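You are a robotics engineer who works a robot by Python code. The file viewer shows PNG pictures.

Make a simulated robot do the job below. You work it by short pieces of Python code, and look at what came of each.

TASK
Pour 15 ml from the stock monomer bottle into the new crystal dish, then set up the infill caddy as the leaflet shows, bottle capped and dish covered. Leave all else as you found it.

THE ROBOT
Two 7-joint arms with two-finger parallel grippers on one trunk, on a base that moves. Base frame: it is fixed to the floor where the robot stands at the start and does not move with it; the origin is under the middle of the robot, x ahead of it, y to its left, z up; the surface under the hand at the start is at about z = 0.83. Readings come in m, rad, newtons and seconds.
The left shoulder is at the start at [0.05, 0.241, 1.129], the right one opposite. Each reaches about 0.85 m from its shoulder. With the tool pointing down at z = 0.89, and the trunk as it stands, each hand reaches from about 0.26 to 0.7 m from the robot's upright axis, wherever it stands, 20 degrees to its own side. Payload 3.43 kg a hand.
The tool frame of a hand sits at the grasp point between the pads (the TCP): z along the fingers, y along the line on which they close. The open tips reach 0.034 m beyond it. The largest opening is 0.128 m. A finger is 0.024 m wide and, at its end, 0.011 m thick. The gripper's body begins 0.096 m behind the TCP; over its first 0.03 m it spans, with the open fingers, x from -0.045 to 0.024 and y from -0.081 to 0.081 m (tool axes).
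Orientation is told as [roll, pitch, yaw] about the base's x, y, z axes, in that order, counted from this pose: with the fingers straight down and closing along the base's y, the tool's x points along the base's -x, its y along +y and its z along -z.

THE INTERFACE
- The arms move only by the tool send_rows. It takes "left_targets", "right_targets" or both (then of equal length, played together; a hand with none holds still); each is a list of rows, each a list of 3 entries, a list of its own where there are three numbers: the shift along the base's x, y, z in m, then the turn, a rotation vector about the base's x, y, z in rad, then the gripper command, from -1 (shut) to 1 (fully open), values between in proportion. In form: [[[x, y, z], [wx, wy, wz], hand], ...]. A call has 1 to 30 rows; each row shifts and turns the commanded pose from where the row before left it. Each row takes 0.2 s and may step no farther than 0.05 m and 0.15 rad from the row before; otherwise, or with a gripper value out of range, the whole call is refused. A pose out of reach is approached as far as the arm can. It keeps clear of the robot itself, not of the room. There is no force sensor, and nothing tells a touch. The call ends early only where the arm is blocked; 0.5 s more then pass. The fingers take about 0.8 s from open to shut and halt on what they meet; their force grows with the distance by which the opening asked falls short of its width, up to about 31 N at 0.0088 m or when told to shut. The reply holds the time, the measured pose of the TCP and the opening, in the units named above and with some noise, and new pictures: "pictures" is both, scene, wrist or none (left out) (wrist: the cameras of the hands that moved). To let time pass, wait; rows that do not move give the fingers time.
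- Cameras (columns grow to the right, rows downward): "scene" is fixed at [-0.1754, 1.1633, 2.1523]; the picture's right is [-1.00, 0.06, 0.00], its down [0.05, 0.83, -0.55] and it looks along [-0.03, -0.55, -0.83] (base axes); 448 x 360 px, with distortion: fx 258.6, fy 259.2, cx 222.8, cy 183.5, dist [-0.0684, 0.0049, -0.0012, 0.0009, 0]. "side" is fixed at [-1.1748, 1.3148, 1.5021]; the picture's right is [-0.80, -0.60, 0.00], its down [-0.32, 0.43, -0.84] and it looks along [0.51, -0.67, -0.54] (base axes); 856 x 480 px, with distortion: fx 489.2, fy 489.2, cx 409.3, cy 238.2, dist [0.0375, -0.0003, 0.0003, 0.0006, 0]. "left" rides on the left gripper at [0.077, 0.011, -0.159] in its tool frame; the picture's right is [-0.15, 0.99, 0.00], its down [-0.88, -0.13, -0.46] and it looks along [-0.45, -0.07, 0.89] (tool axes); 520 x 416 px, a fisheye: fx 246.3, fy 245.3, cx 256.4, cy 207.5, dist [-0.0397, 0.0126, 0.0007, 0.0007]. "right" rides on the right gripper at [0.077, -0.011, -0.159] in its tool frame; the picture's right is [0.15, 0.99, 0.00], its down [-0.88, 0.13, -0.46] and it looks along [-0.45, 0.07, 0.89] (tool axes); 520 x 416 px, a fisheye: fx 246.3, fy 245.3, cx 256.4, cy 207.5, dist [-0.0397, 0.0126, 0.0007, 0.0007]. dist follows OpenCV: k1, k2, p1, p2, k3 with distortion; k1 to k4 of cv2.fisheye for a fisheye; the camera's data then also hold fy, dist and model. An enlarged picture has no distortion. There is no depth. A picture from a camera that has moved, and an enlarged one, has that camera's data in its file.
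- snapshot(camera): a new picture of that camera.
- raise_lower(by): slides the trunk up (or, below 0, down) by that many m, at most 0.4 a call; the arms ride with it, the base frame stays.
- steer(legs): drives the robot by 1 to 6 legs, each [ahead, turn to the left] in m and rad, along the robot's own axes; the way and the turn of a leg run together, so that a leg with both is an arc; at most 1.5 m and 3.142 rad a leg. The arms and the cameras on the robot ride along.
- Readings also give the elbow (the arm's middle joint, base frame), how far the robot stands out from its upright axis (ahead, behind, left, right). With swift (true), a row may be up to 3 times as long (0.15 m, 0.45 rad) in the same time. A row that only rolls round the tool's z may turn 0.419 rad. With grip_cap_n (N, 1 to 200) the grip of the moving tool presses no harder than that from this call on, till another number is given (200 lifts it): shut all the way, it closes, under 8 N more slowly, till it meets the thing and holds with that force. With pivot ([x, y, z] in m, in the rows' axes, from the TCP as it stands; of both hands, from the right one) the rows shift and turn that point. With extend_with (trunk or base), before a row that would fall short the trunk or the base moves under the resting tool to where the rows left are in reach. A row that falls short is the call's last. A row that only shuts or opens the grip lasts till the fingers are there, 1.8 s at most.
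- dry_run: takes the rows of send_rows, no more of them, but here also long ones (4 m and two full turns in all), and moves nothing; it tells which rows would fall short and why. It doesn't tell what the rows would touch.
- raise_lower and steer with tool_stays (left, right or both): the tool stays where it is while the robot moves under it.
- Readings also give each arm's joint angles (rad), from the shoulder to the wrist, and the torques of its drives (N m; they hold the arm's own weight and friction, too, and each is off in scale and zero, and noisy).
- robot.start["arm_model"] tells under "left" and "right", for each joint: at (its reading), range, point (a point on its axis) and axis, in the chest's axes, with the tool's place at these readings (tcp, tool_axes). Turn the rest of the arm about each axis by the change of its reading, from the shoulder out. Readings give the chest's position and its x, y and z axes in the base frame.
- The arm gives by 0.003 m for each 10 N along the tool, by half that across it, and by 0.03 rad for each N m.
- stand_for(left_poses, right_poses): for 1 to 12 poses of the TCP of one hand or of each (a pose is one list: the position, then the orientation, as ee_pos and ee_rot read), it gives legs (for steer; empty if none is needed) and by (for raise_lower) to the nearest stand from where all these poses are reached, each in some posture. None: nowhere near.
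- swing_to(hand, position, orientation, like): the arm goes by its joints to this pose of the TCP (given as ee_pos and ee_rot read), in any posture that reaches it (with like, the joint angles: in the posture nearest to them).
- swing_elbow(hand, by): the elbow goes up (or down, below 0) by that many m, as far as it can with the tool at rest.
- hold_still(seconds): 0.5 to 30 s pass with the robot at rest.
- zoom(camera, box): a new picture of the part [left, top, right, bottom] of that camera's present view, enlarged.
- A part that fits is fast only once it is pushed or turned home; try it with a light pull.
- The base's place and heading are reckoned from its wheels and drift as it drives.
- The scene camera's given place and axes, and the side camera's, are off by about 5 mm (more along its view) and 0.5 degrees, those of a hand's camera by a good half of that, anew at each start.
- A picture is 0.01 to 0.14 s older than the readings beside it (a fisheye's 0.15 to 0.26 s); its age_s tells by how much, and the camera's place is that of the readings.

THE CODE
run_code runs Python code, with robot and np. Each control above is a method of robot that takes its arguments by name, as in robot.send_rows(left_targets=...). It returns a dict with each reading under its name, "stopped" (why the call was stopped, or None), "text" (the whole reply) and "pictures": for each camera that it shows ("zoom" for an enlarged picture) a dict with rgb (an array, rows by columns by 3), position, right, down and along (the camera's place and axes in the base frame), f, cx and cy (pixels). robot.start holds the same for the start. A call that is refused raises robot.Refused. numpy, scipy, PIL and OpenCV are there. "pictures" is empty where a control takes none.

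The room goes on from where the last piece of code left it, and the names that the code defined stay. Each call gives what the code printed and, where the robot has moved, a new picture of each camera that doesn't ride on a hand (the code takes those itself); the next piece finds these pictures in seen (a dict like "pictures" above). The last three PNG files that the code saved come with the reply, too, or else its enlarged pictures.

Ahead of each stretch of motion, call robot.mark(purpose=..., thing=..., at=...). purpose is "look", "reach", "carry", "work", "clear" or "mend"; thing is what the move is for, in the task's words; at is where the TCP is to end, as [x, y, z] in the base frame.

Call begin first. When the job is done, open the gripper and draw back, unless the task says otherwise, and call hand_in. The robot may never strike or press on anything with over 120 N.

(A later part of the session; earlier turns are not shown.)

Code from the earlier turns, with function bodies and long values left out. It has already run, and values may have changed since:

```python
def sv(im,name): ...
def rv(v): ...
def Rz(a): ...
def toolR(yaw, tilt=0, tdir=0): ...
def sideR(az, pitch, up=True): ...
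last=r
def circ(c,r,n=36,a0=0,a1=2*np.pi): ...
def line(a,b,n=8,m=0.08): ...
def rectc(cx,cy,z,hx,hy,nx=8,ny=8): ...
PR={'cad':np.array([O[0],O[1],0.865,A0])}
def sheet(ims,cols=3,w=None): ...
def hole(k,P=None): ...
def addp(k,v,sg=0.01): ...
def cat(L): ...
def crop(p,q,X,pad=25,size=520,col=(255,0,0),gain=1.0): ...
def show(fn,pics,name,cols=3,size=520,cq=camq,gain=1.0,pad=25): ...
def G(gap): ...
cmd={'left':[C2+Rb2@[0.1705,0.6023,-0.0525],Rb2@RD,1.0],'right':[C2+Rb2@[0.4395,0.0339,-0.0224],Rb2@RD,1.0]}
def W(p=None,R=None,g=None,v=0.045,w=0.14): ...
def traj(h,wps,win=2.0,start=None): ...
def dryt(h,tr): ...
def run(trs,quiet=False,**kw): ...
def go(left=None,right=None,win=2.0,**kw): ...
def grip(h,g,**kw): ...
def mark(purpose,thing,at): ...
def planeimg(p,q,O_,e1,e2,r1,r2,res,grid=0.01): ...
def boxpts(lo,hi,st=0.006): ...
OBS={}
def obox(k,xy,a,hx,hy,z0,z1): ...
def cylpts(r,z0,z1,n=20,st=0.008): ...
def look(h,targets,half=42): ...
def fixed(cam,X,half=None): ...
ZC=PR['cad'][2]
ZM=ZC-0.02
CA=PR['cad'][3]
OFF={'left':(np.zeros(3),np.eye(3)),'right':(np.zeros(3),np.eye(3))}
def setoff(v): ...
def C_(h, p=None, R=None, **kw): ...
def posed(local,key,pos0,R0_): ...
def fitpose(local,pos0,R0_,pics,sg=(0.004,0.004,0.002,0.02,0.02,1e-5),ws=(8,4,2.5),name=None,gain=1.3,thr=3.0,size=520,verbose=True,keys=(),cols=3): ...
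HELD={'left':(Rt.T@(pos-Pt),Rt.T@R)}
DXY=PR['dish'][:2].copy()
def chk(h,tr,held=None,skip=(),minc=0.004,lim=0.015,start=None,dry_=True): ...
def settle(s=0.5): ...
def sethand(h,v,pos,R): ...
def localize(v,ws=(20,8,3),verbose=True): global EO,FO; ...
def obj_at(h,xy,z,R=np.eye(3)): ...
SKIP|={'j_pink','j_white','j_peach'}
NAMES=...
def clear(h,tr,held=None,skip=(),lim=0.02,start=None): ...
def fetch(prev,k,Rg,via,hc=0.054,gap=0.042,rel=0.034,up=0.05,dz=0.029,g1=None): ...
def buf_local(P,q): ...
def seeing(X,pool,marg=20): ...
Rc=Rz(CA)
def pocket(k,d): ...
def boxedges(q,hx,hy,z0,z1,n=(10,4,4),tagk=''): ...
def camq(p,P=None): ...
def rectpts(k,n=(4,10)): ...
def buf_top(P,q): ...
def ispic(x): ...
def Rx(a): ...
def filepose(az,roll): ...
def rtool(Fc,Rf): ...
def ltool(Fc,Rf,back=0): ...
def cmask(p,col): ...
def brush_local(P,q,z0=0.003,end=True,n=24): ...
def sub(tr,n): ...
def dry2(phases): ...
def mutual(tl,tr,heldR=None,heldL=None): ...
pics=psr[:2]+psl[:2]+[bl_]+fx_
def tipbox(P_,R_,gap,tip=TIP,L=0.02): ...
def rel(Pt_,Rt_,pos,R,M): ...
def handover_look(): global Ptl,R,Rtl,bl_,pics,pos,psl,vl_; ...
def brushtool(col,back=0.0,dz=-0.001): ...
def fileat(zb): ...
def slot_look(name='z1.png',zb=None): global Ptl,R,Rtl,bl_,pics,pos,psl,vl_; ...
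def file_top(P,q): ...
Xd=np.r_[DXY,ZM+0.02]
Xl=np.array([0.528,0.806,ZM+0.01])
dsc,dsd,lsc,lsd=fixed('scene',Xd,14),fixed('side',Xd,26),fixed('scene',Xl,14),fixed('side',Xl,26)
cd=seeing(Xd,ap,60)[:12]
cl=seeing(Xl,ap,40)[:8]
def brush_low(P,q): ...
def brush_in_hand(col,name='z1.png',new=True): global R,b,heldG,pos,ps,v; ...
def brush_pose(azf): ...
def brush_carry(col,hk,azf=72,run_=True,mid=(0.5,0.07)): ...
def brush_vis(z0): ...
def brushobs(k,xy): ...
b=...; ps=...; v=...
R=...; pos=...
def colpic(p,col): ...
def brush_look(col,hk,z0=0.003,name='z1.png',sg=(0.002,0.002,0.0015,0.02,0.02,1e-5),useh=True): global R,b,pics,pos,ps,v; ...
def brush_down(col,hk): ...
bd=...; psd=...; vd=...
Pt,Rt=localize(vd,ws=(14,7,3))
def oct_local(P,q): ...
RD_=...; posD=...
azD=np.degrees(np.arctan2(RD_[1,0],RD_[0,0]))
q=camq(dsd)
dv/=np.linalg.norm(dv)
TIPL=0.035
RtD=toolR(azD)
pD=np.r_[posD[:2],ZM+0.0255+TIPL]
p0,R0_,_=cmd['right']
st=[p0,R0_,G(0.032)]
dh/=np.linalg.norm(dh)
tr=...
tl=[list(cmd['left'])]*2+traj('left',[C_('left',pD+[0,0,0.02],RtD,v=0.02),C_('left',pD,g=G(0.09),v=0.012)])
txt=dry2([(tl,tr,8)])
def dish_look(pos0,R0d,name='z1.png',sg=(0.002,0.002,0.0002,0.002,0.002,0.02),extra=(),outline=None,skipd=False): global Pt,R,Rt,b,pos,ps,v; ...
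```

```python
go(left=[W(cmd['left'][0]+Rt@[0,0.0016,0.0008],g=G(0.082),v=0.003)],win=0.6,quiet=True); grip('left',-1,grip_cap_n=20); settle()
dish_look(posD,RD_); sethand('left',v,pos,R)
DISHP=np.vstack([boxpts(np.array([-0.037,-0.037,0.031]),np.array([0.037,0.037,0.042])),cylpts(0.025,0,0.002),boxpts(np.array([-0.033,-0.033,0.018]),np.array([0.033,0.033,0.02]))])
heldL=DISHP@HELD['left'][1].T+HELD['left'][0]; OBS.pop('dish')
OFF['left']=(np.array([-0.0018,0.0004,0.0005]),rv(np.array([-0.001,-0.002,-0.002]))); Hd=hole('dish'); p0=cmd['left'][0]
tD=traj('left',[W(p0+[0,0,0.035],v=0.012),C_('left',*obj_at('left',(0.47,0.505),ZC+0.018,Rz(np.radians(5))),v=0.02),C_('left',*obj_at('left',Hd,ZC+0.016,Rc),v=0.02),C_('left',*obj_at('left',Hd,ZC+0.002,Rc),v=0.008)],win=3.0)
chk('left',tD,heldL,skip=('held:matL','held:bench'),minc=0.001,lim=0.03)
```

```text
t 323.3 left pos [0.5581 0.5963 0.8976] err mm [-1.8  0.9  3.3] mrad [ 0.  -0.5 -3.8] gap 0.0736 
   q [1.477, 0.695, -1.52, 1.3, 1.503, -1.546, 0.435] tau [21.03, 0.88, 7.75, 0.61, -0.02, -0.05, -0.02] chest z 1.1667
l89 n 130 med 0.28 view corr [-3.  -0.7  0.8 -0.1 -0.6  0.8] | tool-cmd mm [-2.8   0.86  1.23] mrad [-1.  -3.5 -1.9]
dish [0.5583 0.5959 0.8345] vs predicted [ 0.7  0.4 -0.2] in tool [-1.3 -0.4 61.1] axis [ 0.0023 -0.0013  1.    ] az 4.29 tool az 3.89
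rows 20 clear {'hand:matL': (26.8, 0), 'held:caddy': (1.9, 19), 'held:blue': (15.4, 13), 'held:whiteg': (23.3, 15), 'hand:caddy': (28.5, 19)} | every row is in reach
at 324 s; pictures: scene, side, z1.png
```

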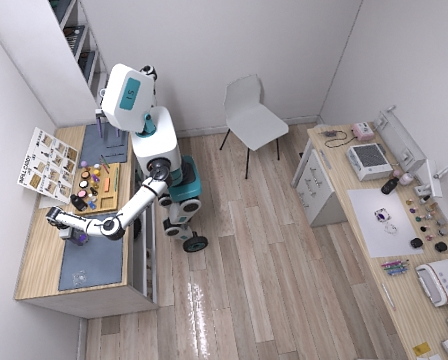

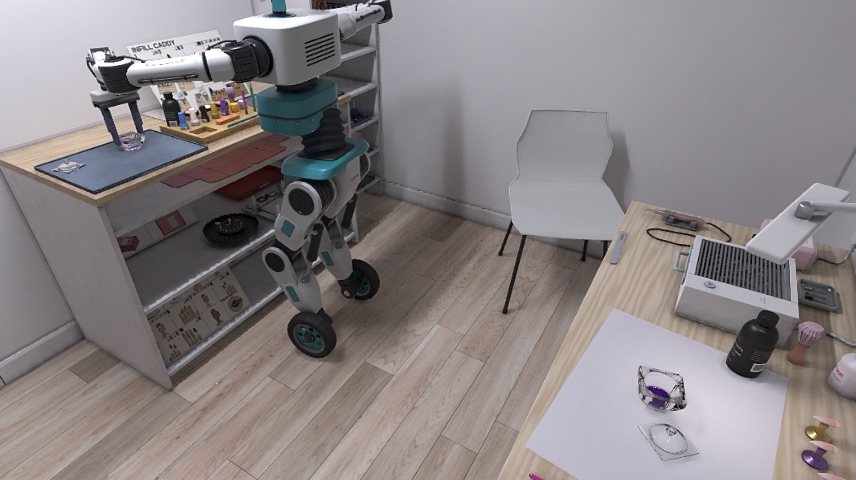

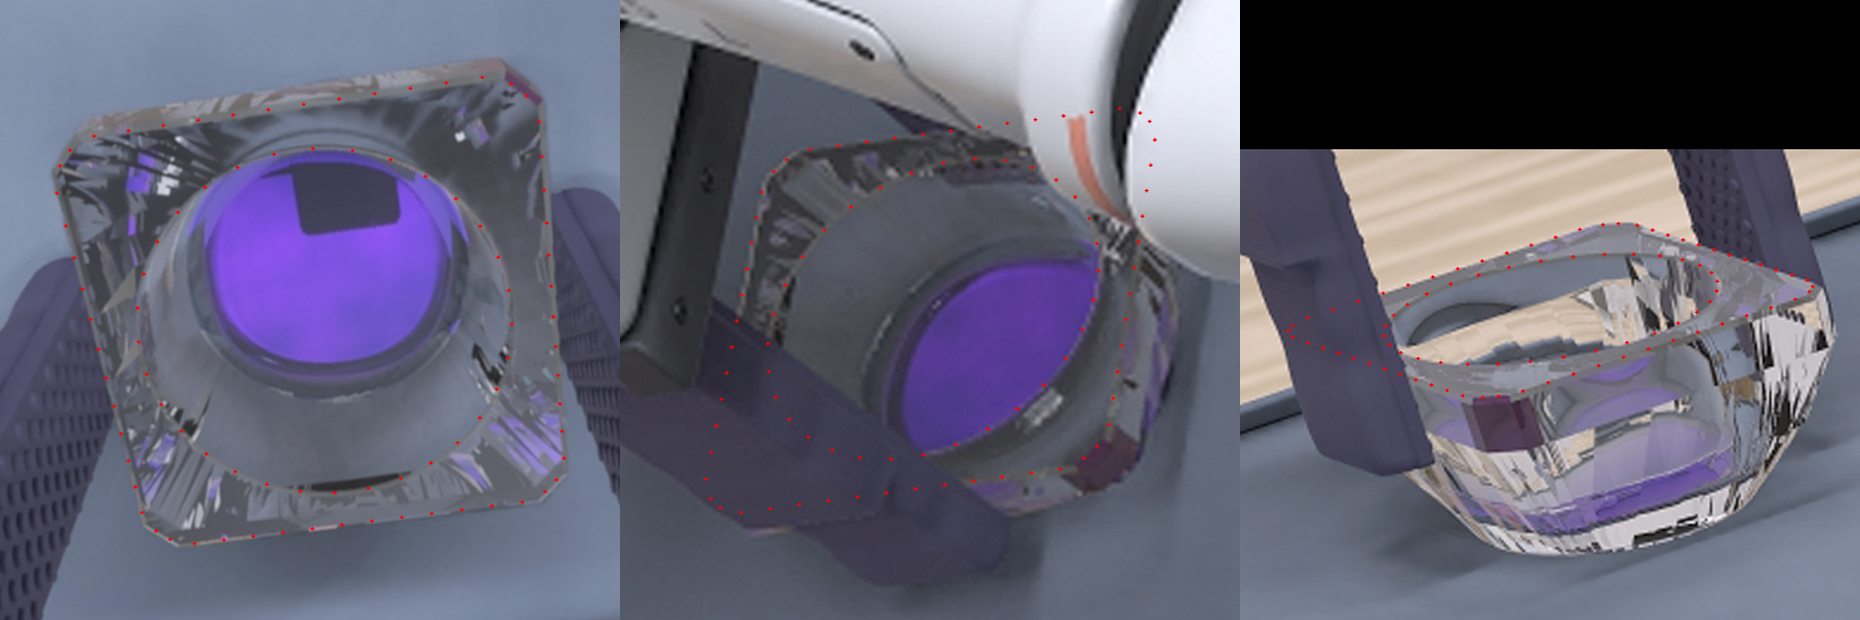

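```python
mark('carry','crystal dish',obj_at('left',Hd,ZM,Rc)[0]); run({'left':tD}); settle()
dish_look(Hd+[0,0,0.002],Rc,sg=(0.002,0.002,0.002,0.02,0.02,0.02),outline=rectpts('dish',(6,6)),skipd=True); print('off pocket (caddy axes)',np.round(Rc.T@(pos-Hd)*1000,2))
```

```text
t 328.2 left pos [0.4599 0.3838 0.9189] err mm [-0.8  2.2  1.7] mrad [-4.4 -1.2 -4.8] gap 0.0736 
   q [1.499, 0.515, -1.518, 1.88, 1.518, -1.602, 1.208] tau [18.85, 0.35, 8.89, 0.75, -0.02, 0.09, -0.04] chest z 1.1663
l90 n 22 med 0.06 view corr [-0.7 -0.2 -1.2  0.8 -1.  -1. ] | tool-cmd mm [-2.58  0.29  1.1 ] mrad [-5.8 -3.1 -5.1]
dish [0.459  0.3817 0.8576] vs predicted [-0.4  0.5  0.3] in tool [-0.9  0.2 60.7] axis [-0.0016  0.0047  1.    ] az 4.94 tool az 4.74
off pocket (caddy axes) [-1.08  0.21  2.93]
at 329 s; pictures: scene, side, z1.png
```

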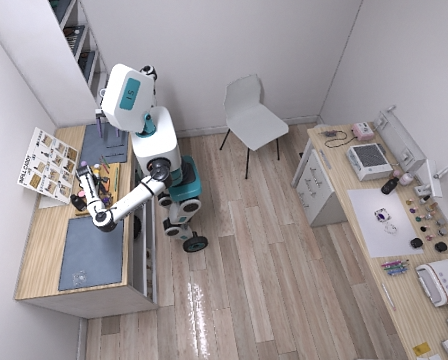

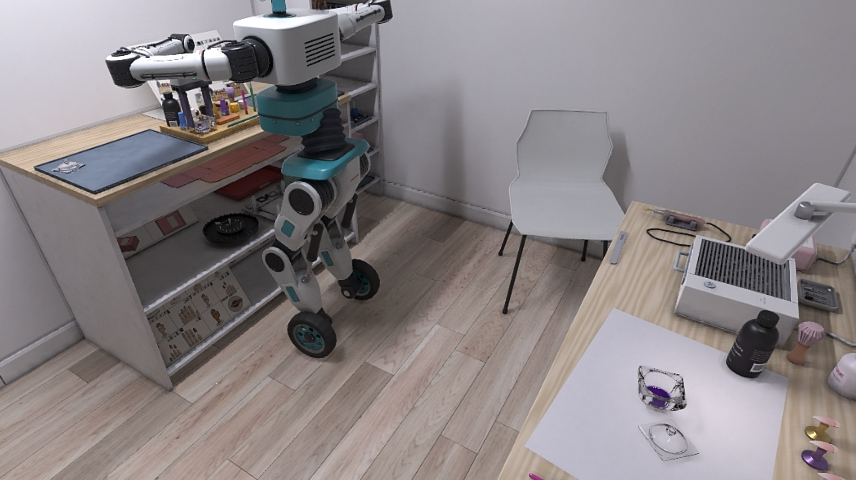

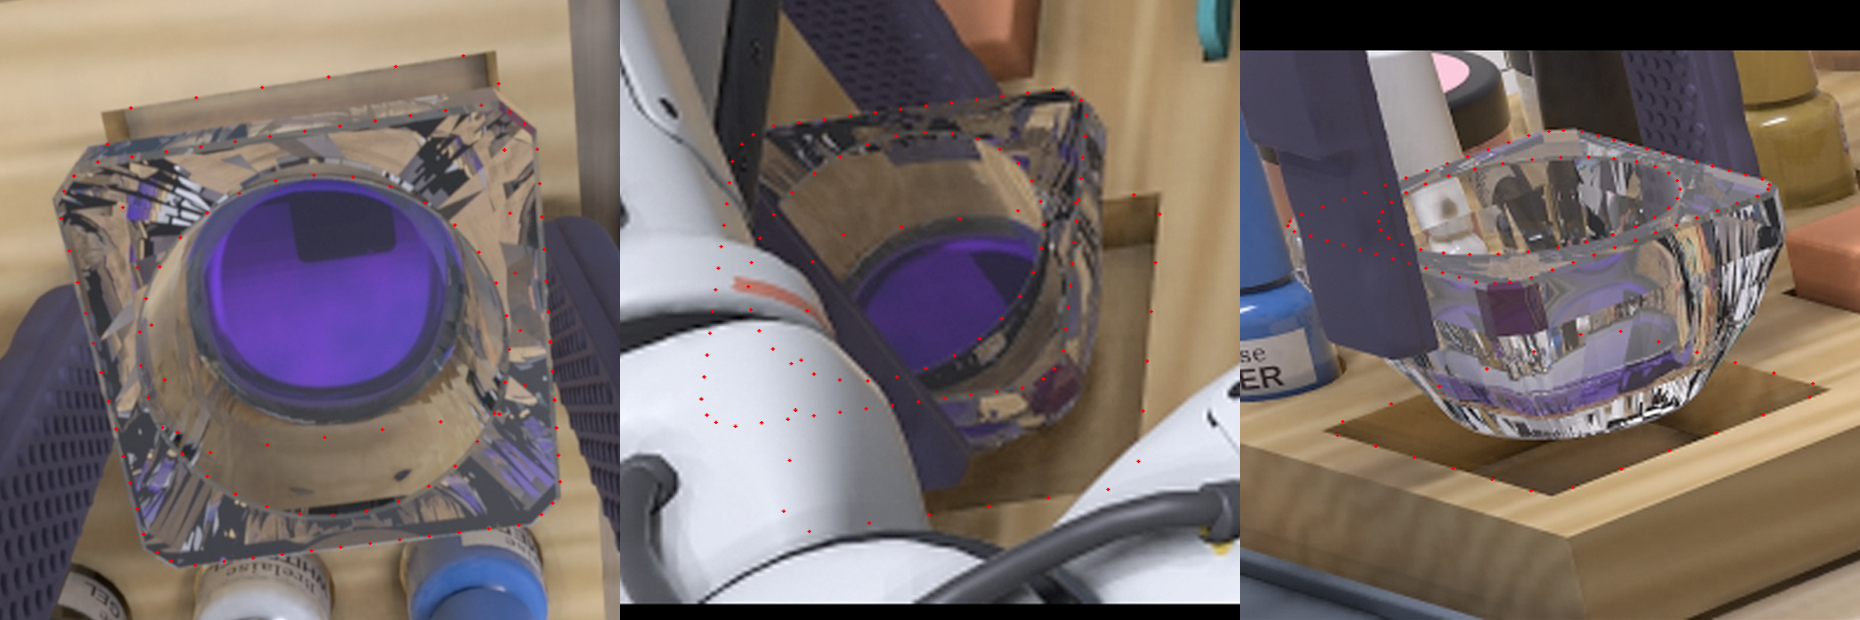

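```python
sethand('left',v,pos,R)
go(left=[C_('left',*obj_at('left',Hd,ZM+0.004,Rc),v=0.008),C_('left',*obj_at('left',Hd,ZM-0.0004,Rc),v=0.003)],win=1.2); settle()
dish_look(Hd-[0,0,0.02],Rc,sg=(0.002,0.002,0.002,0.02,0.02,0.02),outline=rectpts('dish',(6,6)),skipd=True); print('off pocket (caddy axes)',np.round(Rc.T@(pos-Hd)*1000,2))
```

```text
t 329.9 left pos [0.4584 0.382  0.8972] err mm [-3.4  0.8  3.3] mrad [ 1.1 -4.9 -4.4] gap 0.0736 
   q [1.461, 0.508, -1.548, 1.871, 1.47, -1.574, 1.216] tau [18.88, 1.13, 8.81, 1.01, -0.02, 0.1, -0.03] chest z 1.1663
l91 n 13 med 0.09 view corr [-0.8  0.  -0.9  0.5 -1.3 -0.3] | tool-cmd mm [-3.25  0.66  1.82] mrad [ 0.6 -5.5 -2.5]
dish [0.4596 0.3824 0.8349] vs predicted [-0.  0. -0.] in tool [-0.9  0.2 60.8] axis [-0.0029 -0.0055  1.    ] az 5.37 tool az 5.26
off pocket (caddy axes) [ -0.47   0.81 -19.7 ]
at 330 s; pictures: scene, side, z1.png
```

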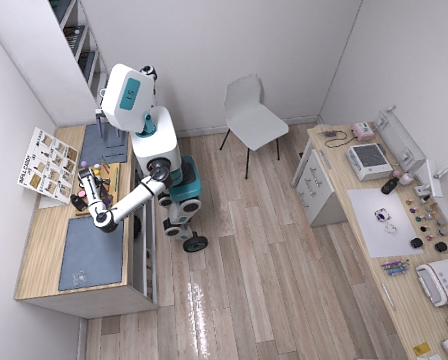

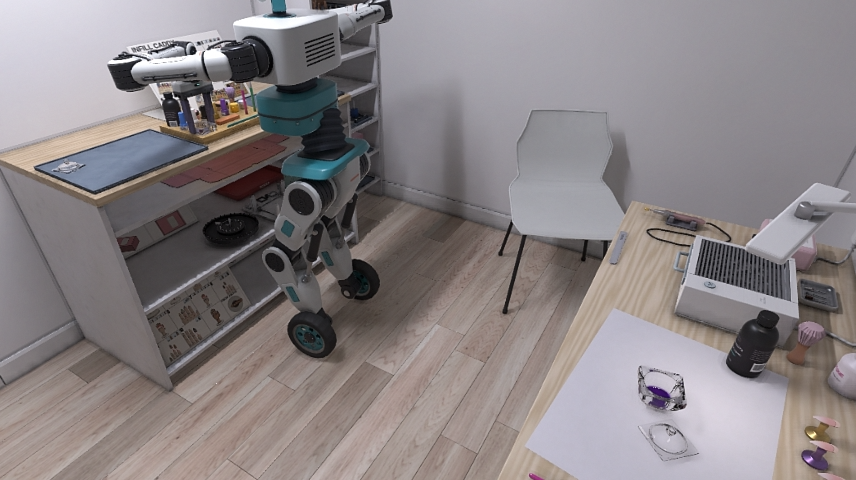

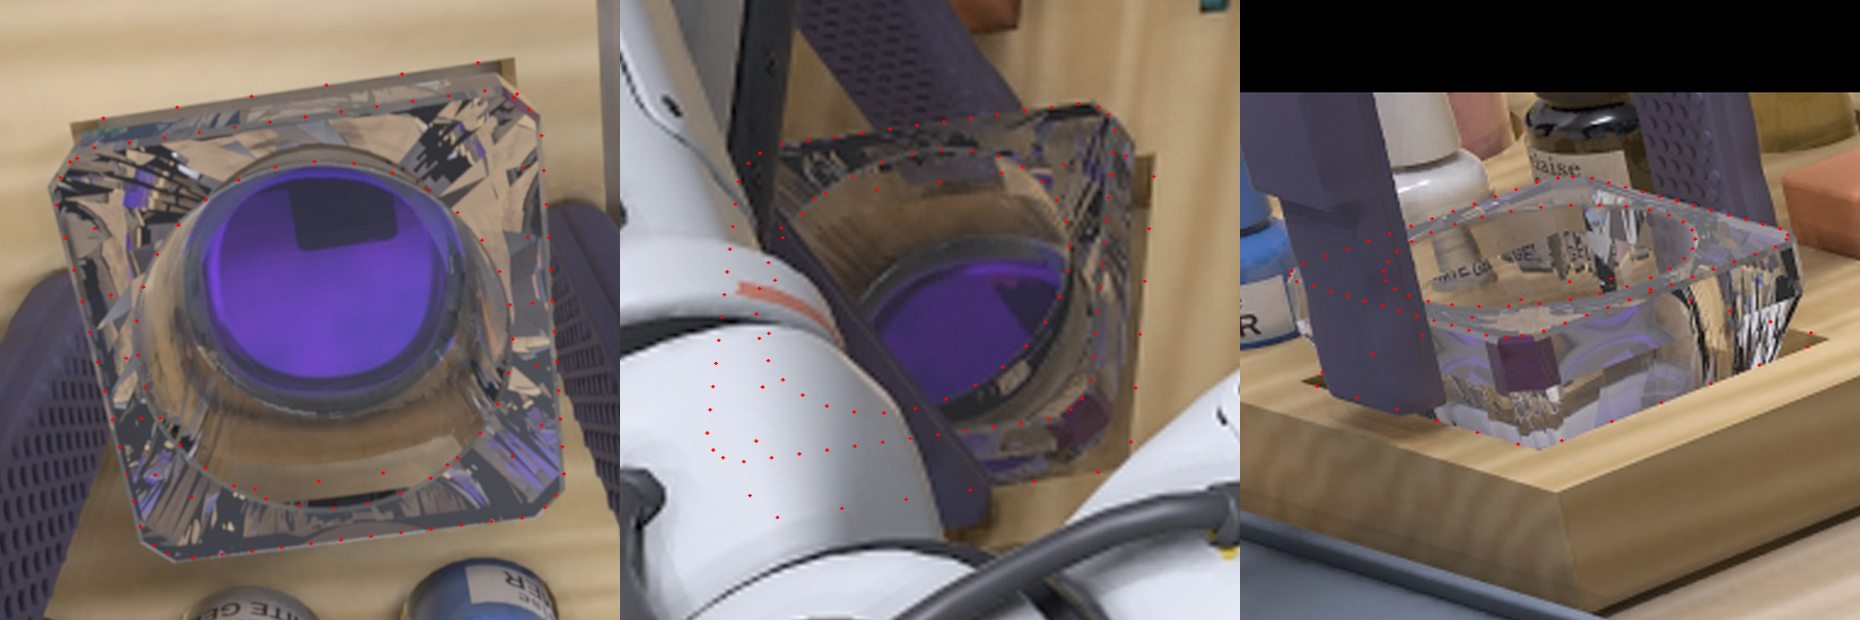

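```python
posDish,RDish=pos.copy(),R.copy(); setoff(v); OFFDISH=OFF['left']
lsc,lsd=fixed('scene',Xl,16),fixed('side',Xl,26)
lpics=[lsc,lsd,cl[0],cl[2],psd[4],cl[4]]
ims=[planeimg(p,camq(p),np.array([0.528,0.806,ZM+0.005]),np.array([0,-1.,0]),np.array([-1.,0,0]),(-0.055,0.055),(-0.055,0.055),0.00018,grid=0.01) for p in [lsc,cl[0],cl[2],psd[4],lsd,cl[4]]]
sv(sheet(ims,3),'z1.png')
q=camq(lsd); dv=np.r_[Xl[:2]-q['position'][:2],0]; dv/=np.linalg.norm(dv); print('view azimuth',np.degrees(np.arctan2(dv[1],dv[0])),'elev',np.degrees(np.arctan2(q['position'][2]-ZM,np.linalg.norm(Xl[:2]-q['position'][:2]))))
sv(planeimg(lsd,q,np.array([0.528,0.806,ZM]),np.array([dv[1],-dv[0],0]),np.array([0,0,-1.]),(-0.06,0.06),(-0.045,0.02),0.00008,grid=0.005),'z2.png')
```

```text
view azimuth -16.554521099358876 elev 20.5329940975815
at 330 s; pictures: z1.png, z2.png
```

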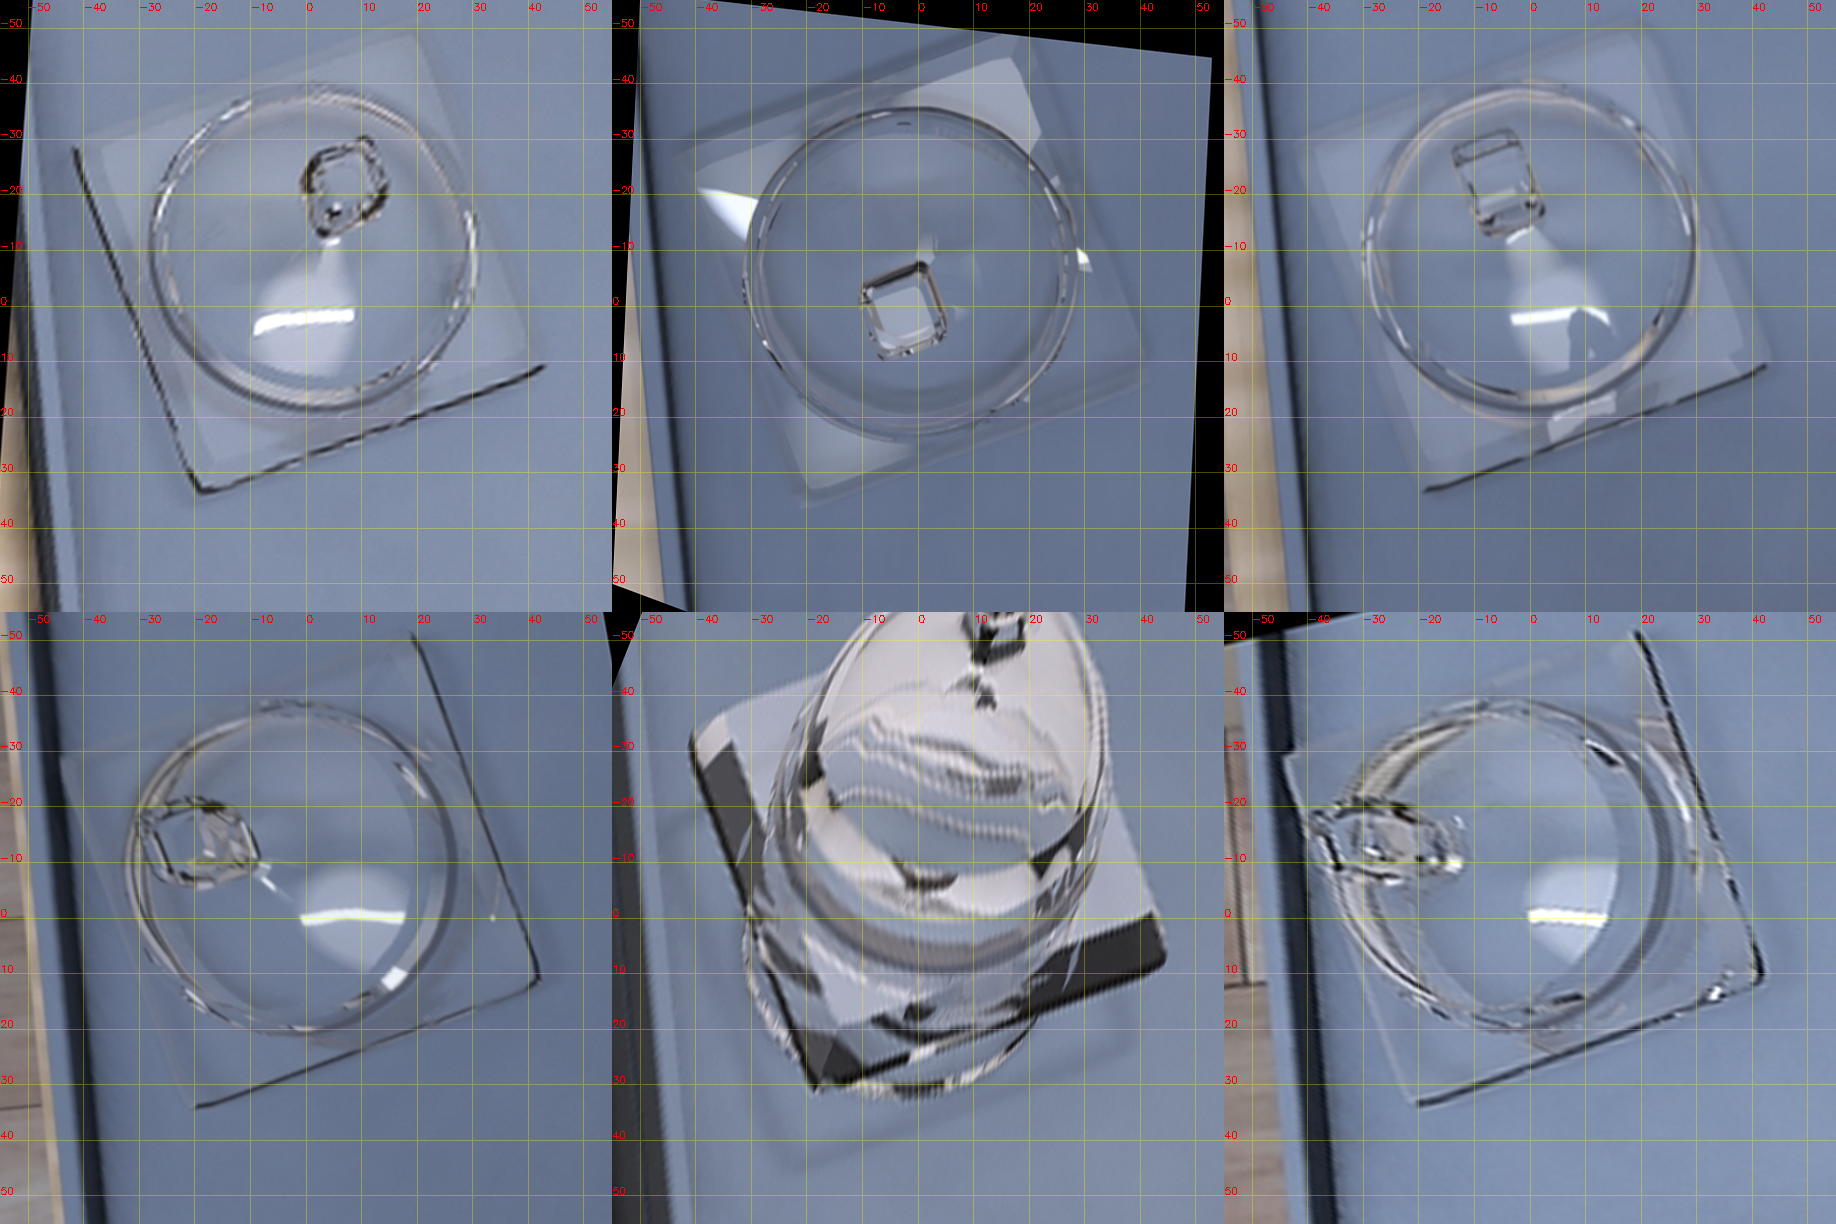

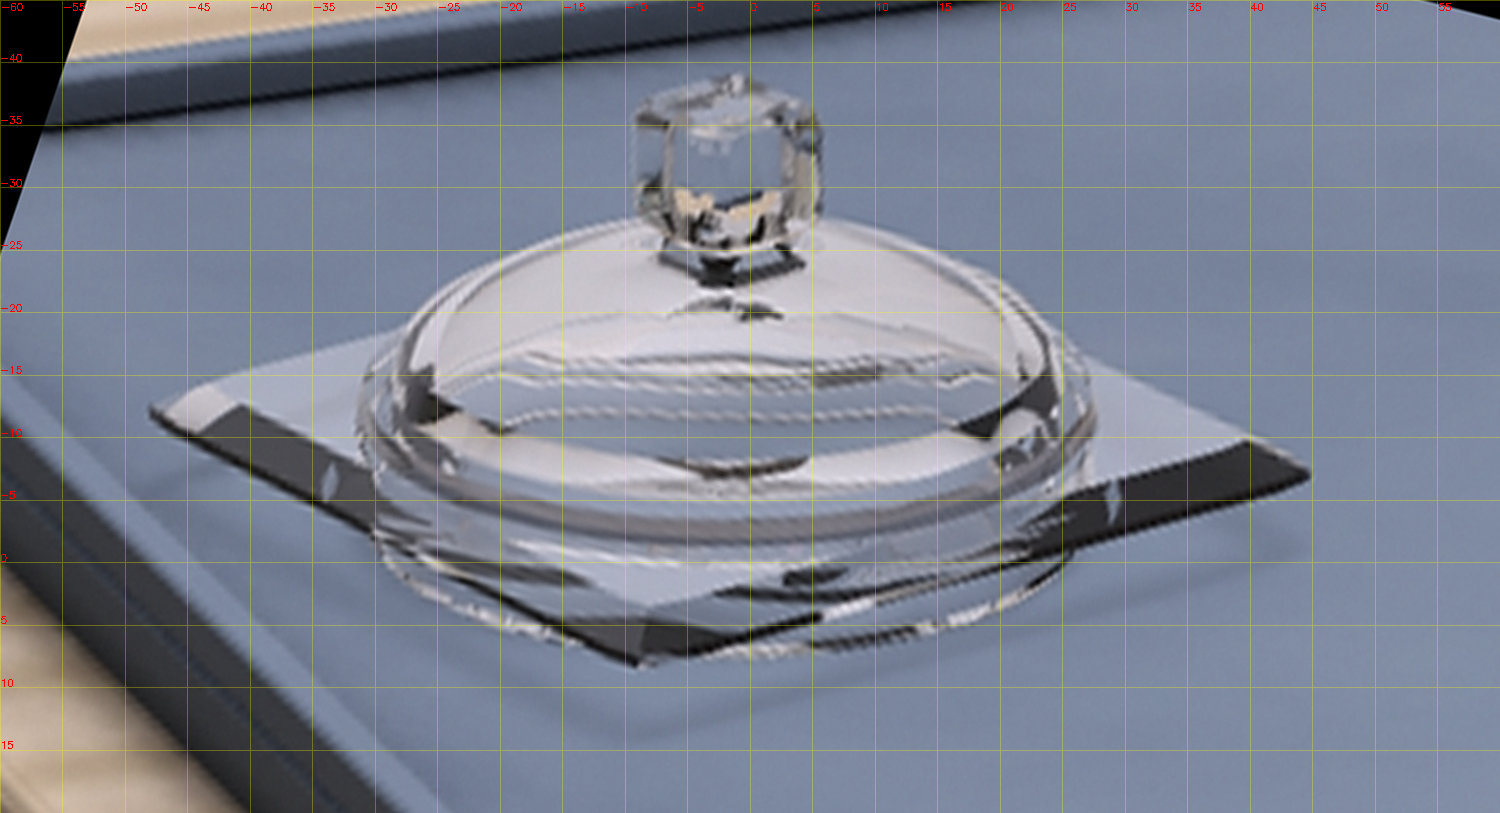

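```python
addp('lid',[0.033,0.0058],[0.001,0.001])
def lid_local(P,q):
    a_,h_=P['lid']; return rectc(0,0,h_,a_,a_,16,16)
KNOB=np.vstack([rectc(0,0,z,0.0058,0.0058,4,4)[0] for z in(0.0235,0.034)]); PLUG=circ([0,0,0],0.0283,36)[0]
def ridge(p,sig=1.5):
    # dark thin lines become steps no more: use plain picture
    return p
posL,RL_=fitpose(lid_local,np.array([0.5365,0.8068,ZM]),Rz(np.radians(20.1)),[lsc,lsd,cl[2],psd[4],cl[0]],sg=(0.002,0.002,1e-5,1e-5,1e-5,0.03),ws=(6,4,3),keys=['lid'])
azL=np.degrees(np.arctan2(RL_[1,0],RL_[0,0])); print(posL,azL)
LIDX=lambda: np.vstack([lid_local(PR,None)[0],KNOB,PLUG])
sv(sheet([crop(p,camq(p),LIDX()@RL_.T+posL,12,620,gain=1.1) for p in lpics],3),'z1.png')
obox('dish',posDish[:2],CA,0.037,0.037,ZM,ZM+0.042); SKIP.add('dish')
OBS['lid']=[('b',posL[:2].copy(),(np.radians(azL),0.033,0.033),ZM,ZM+0.009),('c',posL[:2].copy(),0.027,ZM,ZM+0.015),('c',posL[:2].copy(),0.016,ZM,ZM+0.0205),('b',posL[:2].copy(),(np.radians(azL),0.006,0.006),ZM,ZM+0.0345)]
RtL=toolR(azL); pL=np.r_[posL[:2],ZM+0.0242+TIPL]; p0,R0_,_=cmd['left']; stL=[p0-[0,0,0.0008],R0_,G(0.086)]
OFF['left']=(np.array([-0.0022,0.0008,0.0008]),rv(np.array([-0.001,-0.003,0.0])))
tl=traj('left',[W(p0+[0,0,0.04],v=0.025),W([0.475,0.52,0.955],toolR(9),g=G(0.05)),C_('left',pL+[-0.004,-0.01,0.045],RtL,g=G(0.032)),C_('left',pL+[0,0,0.016],v=0.02)],start=stL)
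chk('left',tl,start=stL,minc=0.002,lim=0.03); print(dryt('left',tl+traj('left',[C_('left',pL)],start=tl[-1]))[:200])
```

```text
n 169 med 0.76 inl 0.71
   o [-0.0002 -0.0009 -0.      0.      0.     -0.0045] [0.     0.     0.     0.     0.     0.0014]
   lid [0.0328 0.0055] [0. 0.]
[0.5363 0.8059 0.8346] 19.839452174966116
rows 15 clear {'hand:caddy': (7.6, 0), 'hand:buffer': (17.0, 0), 'hand:dish': (5.5, 1), 'hand:lid': (11.7, 14)} | every row is in reach
every row is in reach
at 330 s; pictures: scene, side, z1.png
```

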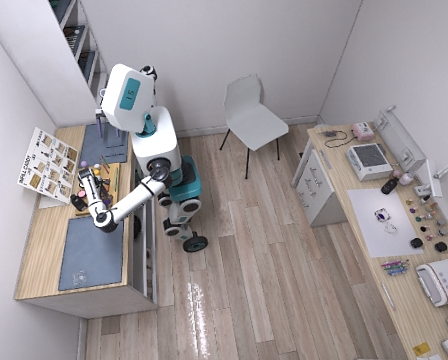

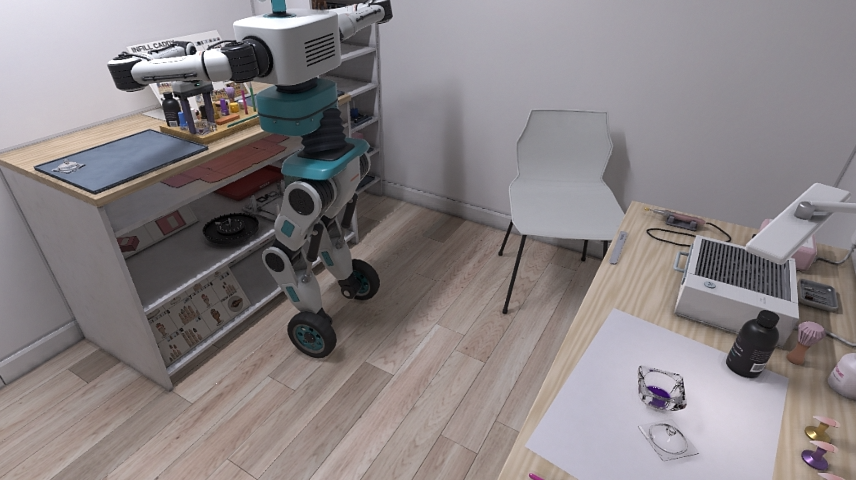

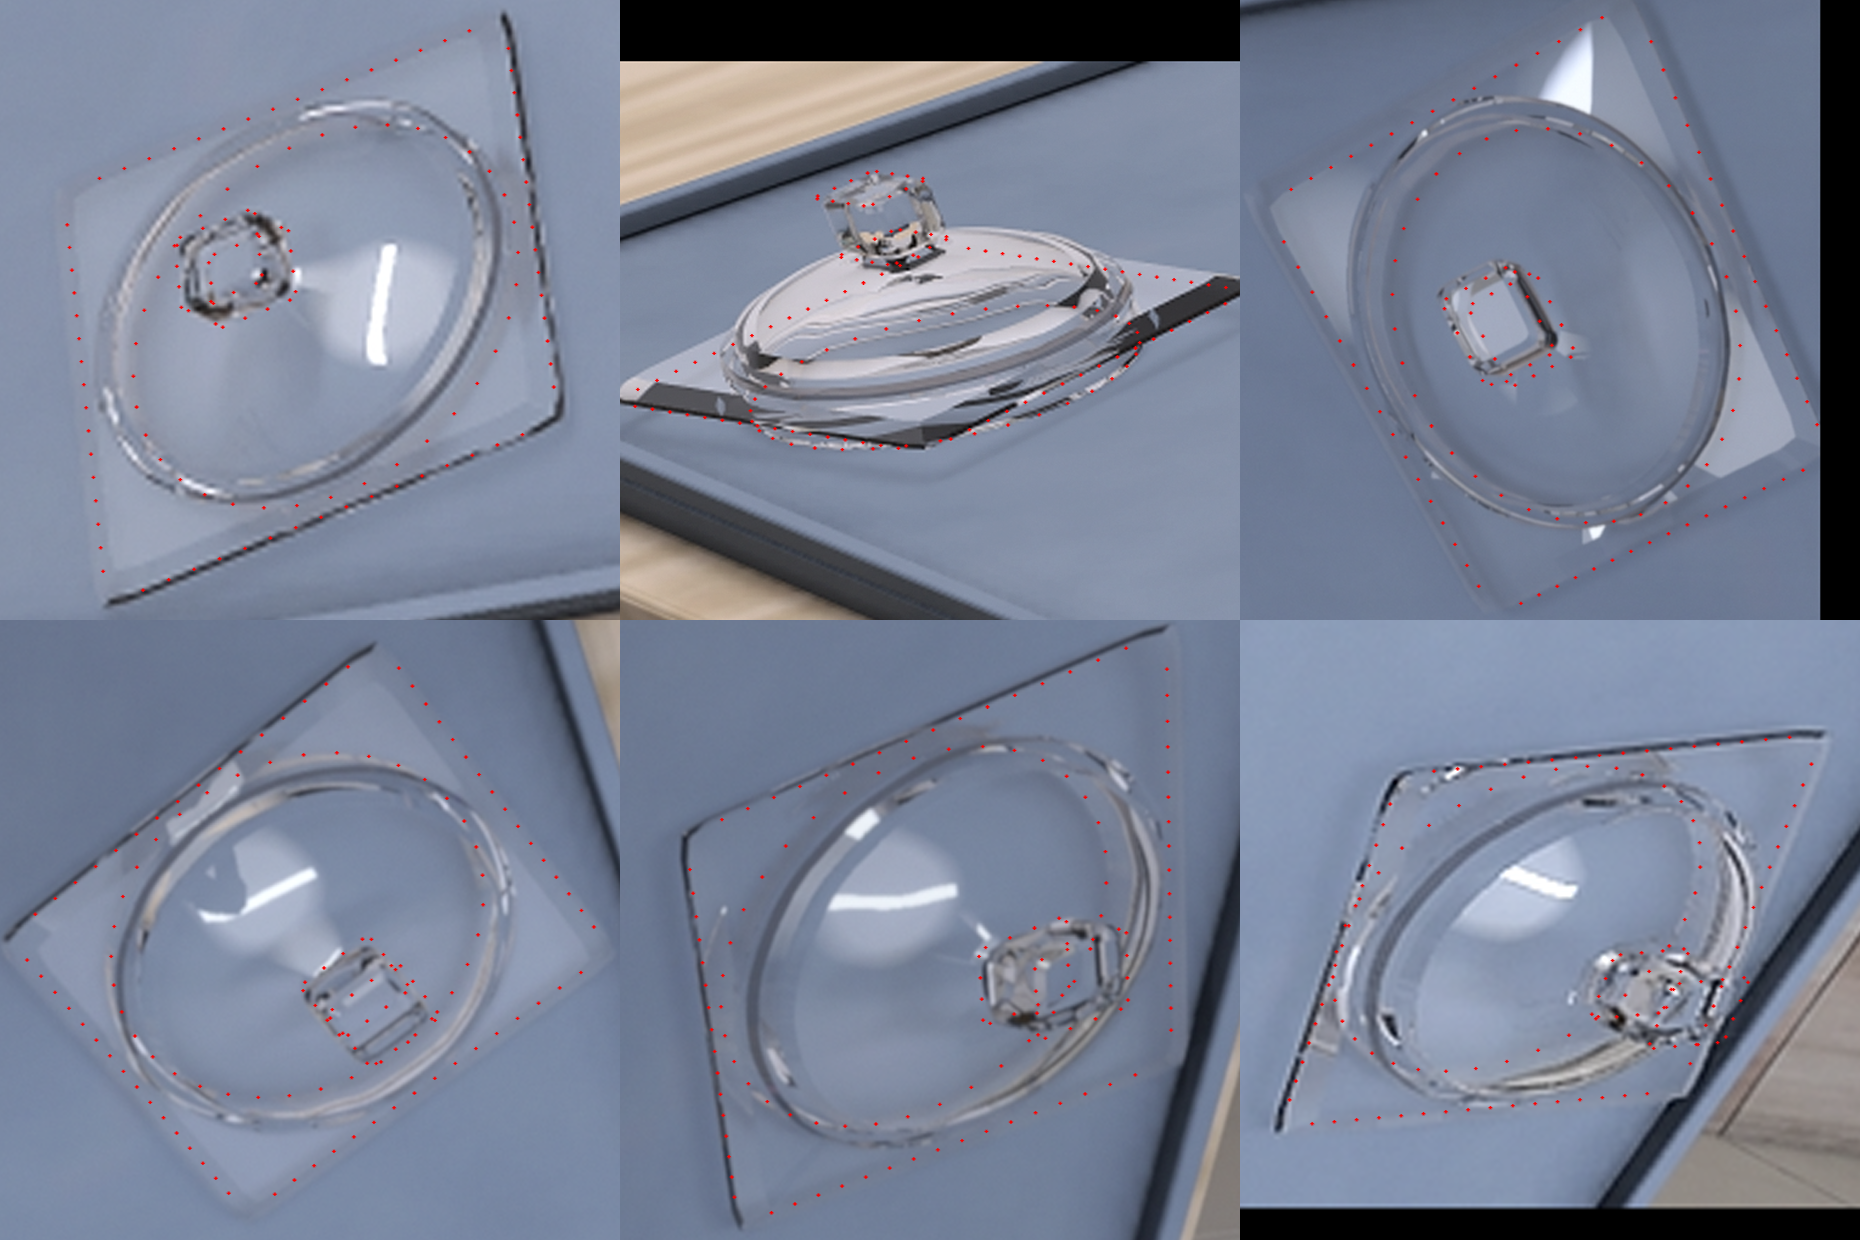

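```python
addp('lid',[0.0332,0.0056],[0.0005,0.0005]); posL=np.array([0.5364,0.8065,ZM]); pL=np.r_[posL[:2],ZM+0.0242+TIPL]
run({'left':[[p0-[0,0,0.0008],R0_,cmd['left'][2]]]},quiet=True)
mark('clear','crystal dish',p0+[0,0,0.04]); grip('left',G(0.086),quiet=True)
tl=traj('left',[W(p0+[0,0,0.04],v=0.025),W([0.475,0.52,0.955],toolR(9),g=G(0.05)),C_('left',pL+[-0.004,-0.01,0.045],RtL,g=G(0.032)),C_('left',pL+[0,0,0.016],v=0.02)])
chk('left',tl,minc=0.002,lim=0.03); mark('reach','dish lid',pL); run({'left':tl}); settle()
def lid_look(name='z1.png'):
    global v,ps,b,pos,R,Pt,Rt,pics
    v,ps,b=look('left',[(posL+[0,0,0.012],60),hole('dish')+Rc@[-0.045,0.04,0],hole('dish')+Rc@[0.06,0.05,0]]); Pt,Rt=localize(v,ws=(14,7,3))
    pos,R=fitpose(lid_local,posL,RL_,[ps[0]],sg=(0.003,0.003,0.0005,0.002,0.002,0.02),ws=(10,5,3))
    pics=[ps[0],fixed('side',posL+[0,0,0.025],28),fixed('scene',posL+[0,0,0.02],16)]
    TB=tipbox(Pt,Rt,last['left_finger_gap'],TIPL,0.008)
    sv(sheet([crop(p,camq(p),np.vstack([LIDX()@R.T+pos,TB]),12,620,gain=1.1) for p in pics],3),name)
    print('lid',np.round(pos,4),'knob in tool',np.round(Rt.T@(pos+R@[0,0,0.029]-Pt)*1000,1),'az',np.round(np.degrees(np.arctan2(R[1,0],R[0,0])),2),'tool az',np.round(np.degrees(np.arctan2(-Rt[1,0],-Rt[0,0])),2))
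lid_look()
```

```text
rows 15 clear {'hand:caddy': (7.6, 0), 'hand:buffer': (17.0, 0), 'hand:dish': (5.5, 1), 'hand:lid': (11.2, 14)} | every row is in reach
t 334.9 left pos [0.5376 0.8077 0.9125] err mm [-1.   2.   3.5] mrad [ 1.1 -0.1 -0.3] gap 0.0325 
   q [1.494, 0.757, -1.473, 0.689, 1.496, -1.559, 0.04] tau [20.68, 0.92, 5.19, 0.83, -0.05, 0.12, -0.02] chest z 1.1685
l92 n 6 med 0.05 view corr [-0.8  0.1  0.1  0.  -0.4  0.7] | tool-cmd mm [-2.63  2.01  3.21] mrad [ 5.  -1.5 -0.6]
n 26 med 0.47 inl 0.65
   o [ 0.      0.0014  0.0003 -0.     -0.0003 -0.0034] [0.0001 0.0001 0.0004 0.002  0.002  0.0032]
lid [0.5364 0.8079 0.835 ] knob in tool [-0.4 -0.3 48.3] az 19.64 tool az 19.81
at 335 s; pictures: scene, side, z1.png
```

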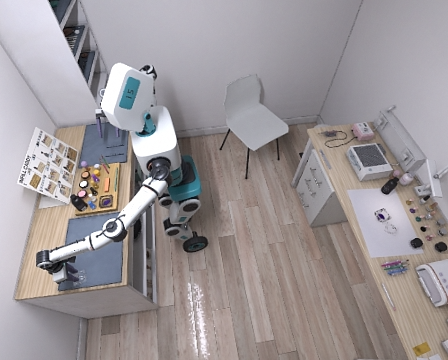

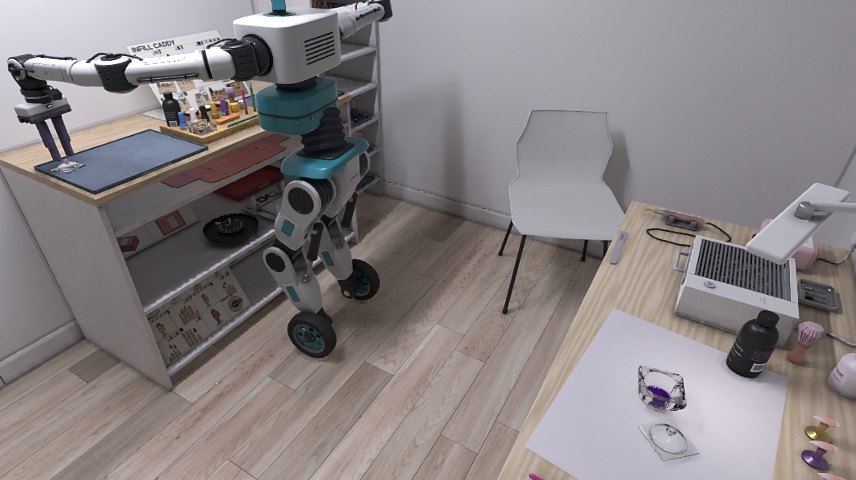

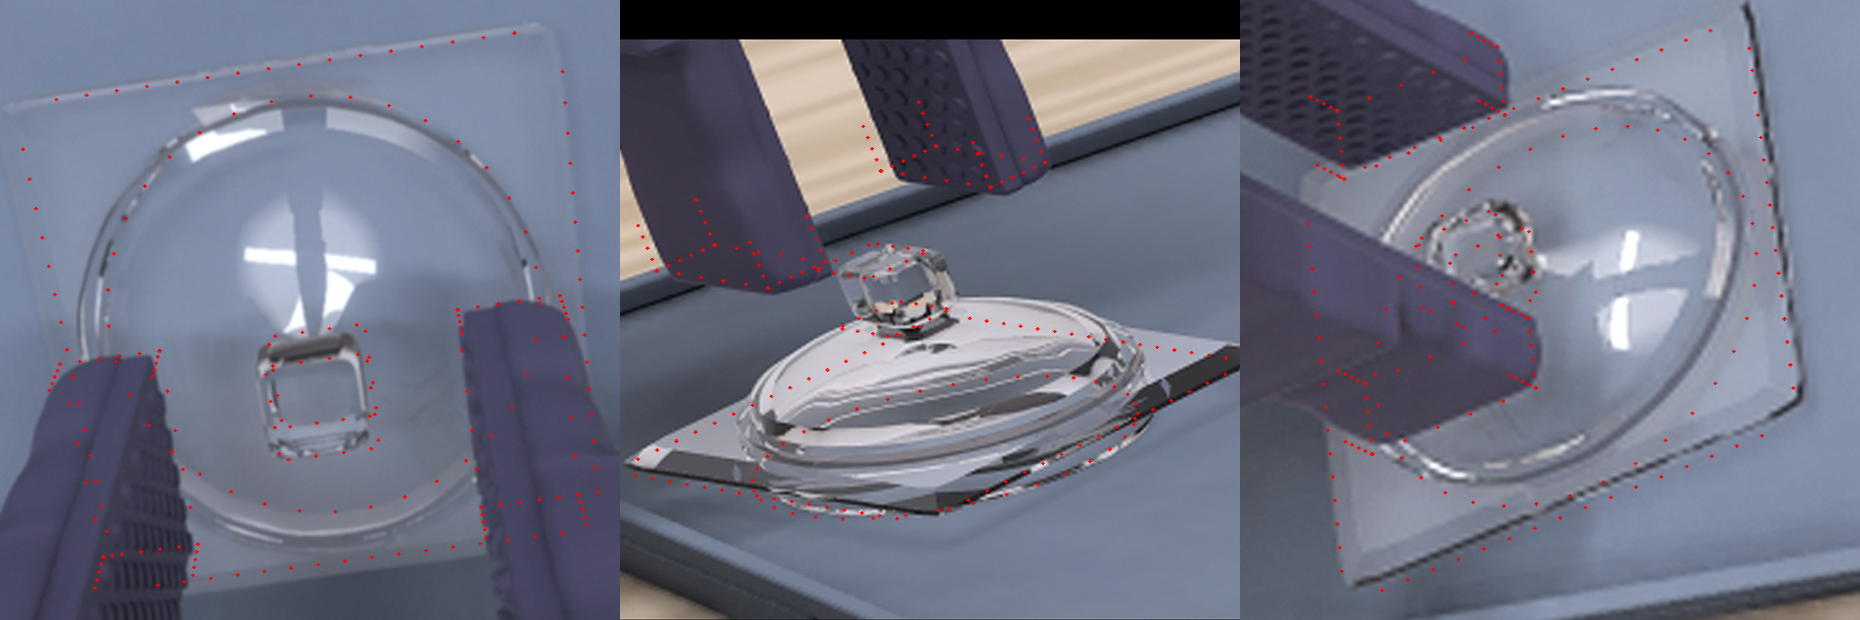

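```python
go(left=[W(cmd['left'][0]+Rt@[-0.0004,-0.0008,0]+[0,0,-0.0182],g=G(0.024),v=0.008)],win=1.0); grip('left',-1,grip_cap_n=20); settle(); lid_look()
```

```text
t 337.2 left pos [0.5372 0.805  0.8929] err mm [-2.1 -0.1  2.1] mrad [4.6 2.2 0.7] gap 0.0244 
   q [1.463, 0.75, -1.492, 0.684, 1.511, -1.513, 0.042] tau [21.15, 1.23, 5.18, 0.25, -0.01, 0.05, -0.05] chest z 1.1725
t 338.2 left pos [0.5367 0.8055 0.8923] err mm [-2.6  0.4  1.5] mrad [ 4.1 -5.4 -1.3] gap 0.011 
   q [1.461, 0.759, -1.489, 0.698, 1.511, -1.508, 0.047] tau [19.56, 1.81, 4.47, 0.83, 0.03, -0.06, 0.01] chest z 1.1726
l93 n 0 med -1.00 view corr [0. 0. 0. 0. 0. 0.] | tool-cmd mm [-1.56  1.65  2.06] mrad [ 4.9 -8.1  0.1]
n 32 med 0.20 inl 0.81
   o [ 0.0012  0.0014 -0.0005  0.      0.0004 -0.0011] [0.0001 0.0001 0.0004 0.002  0.002  0.0019]
lid [0.5376 0.8079 0.8341] knob in tool [-0.1  1.  29.8] az 19.78 tool az 19.84
at 339 s; pictures: scene, side, z1.png
```

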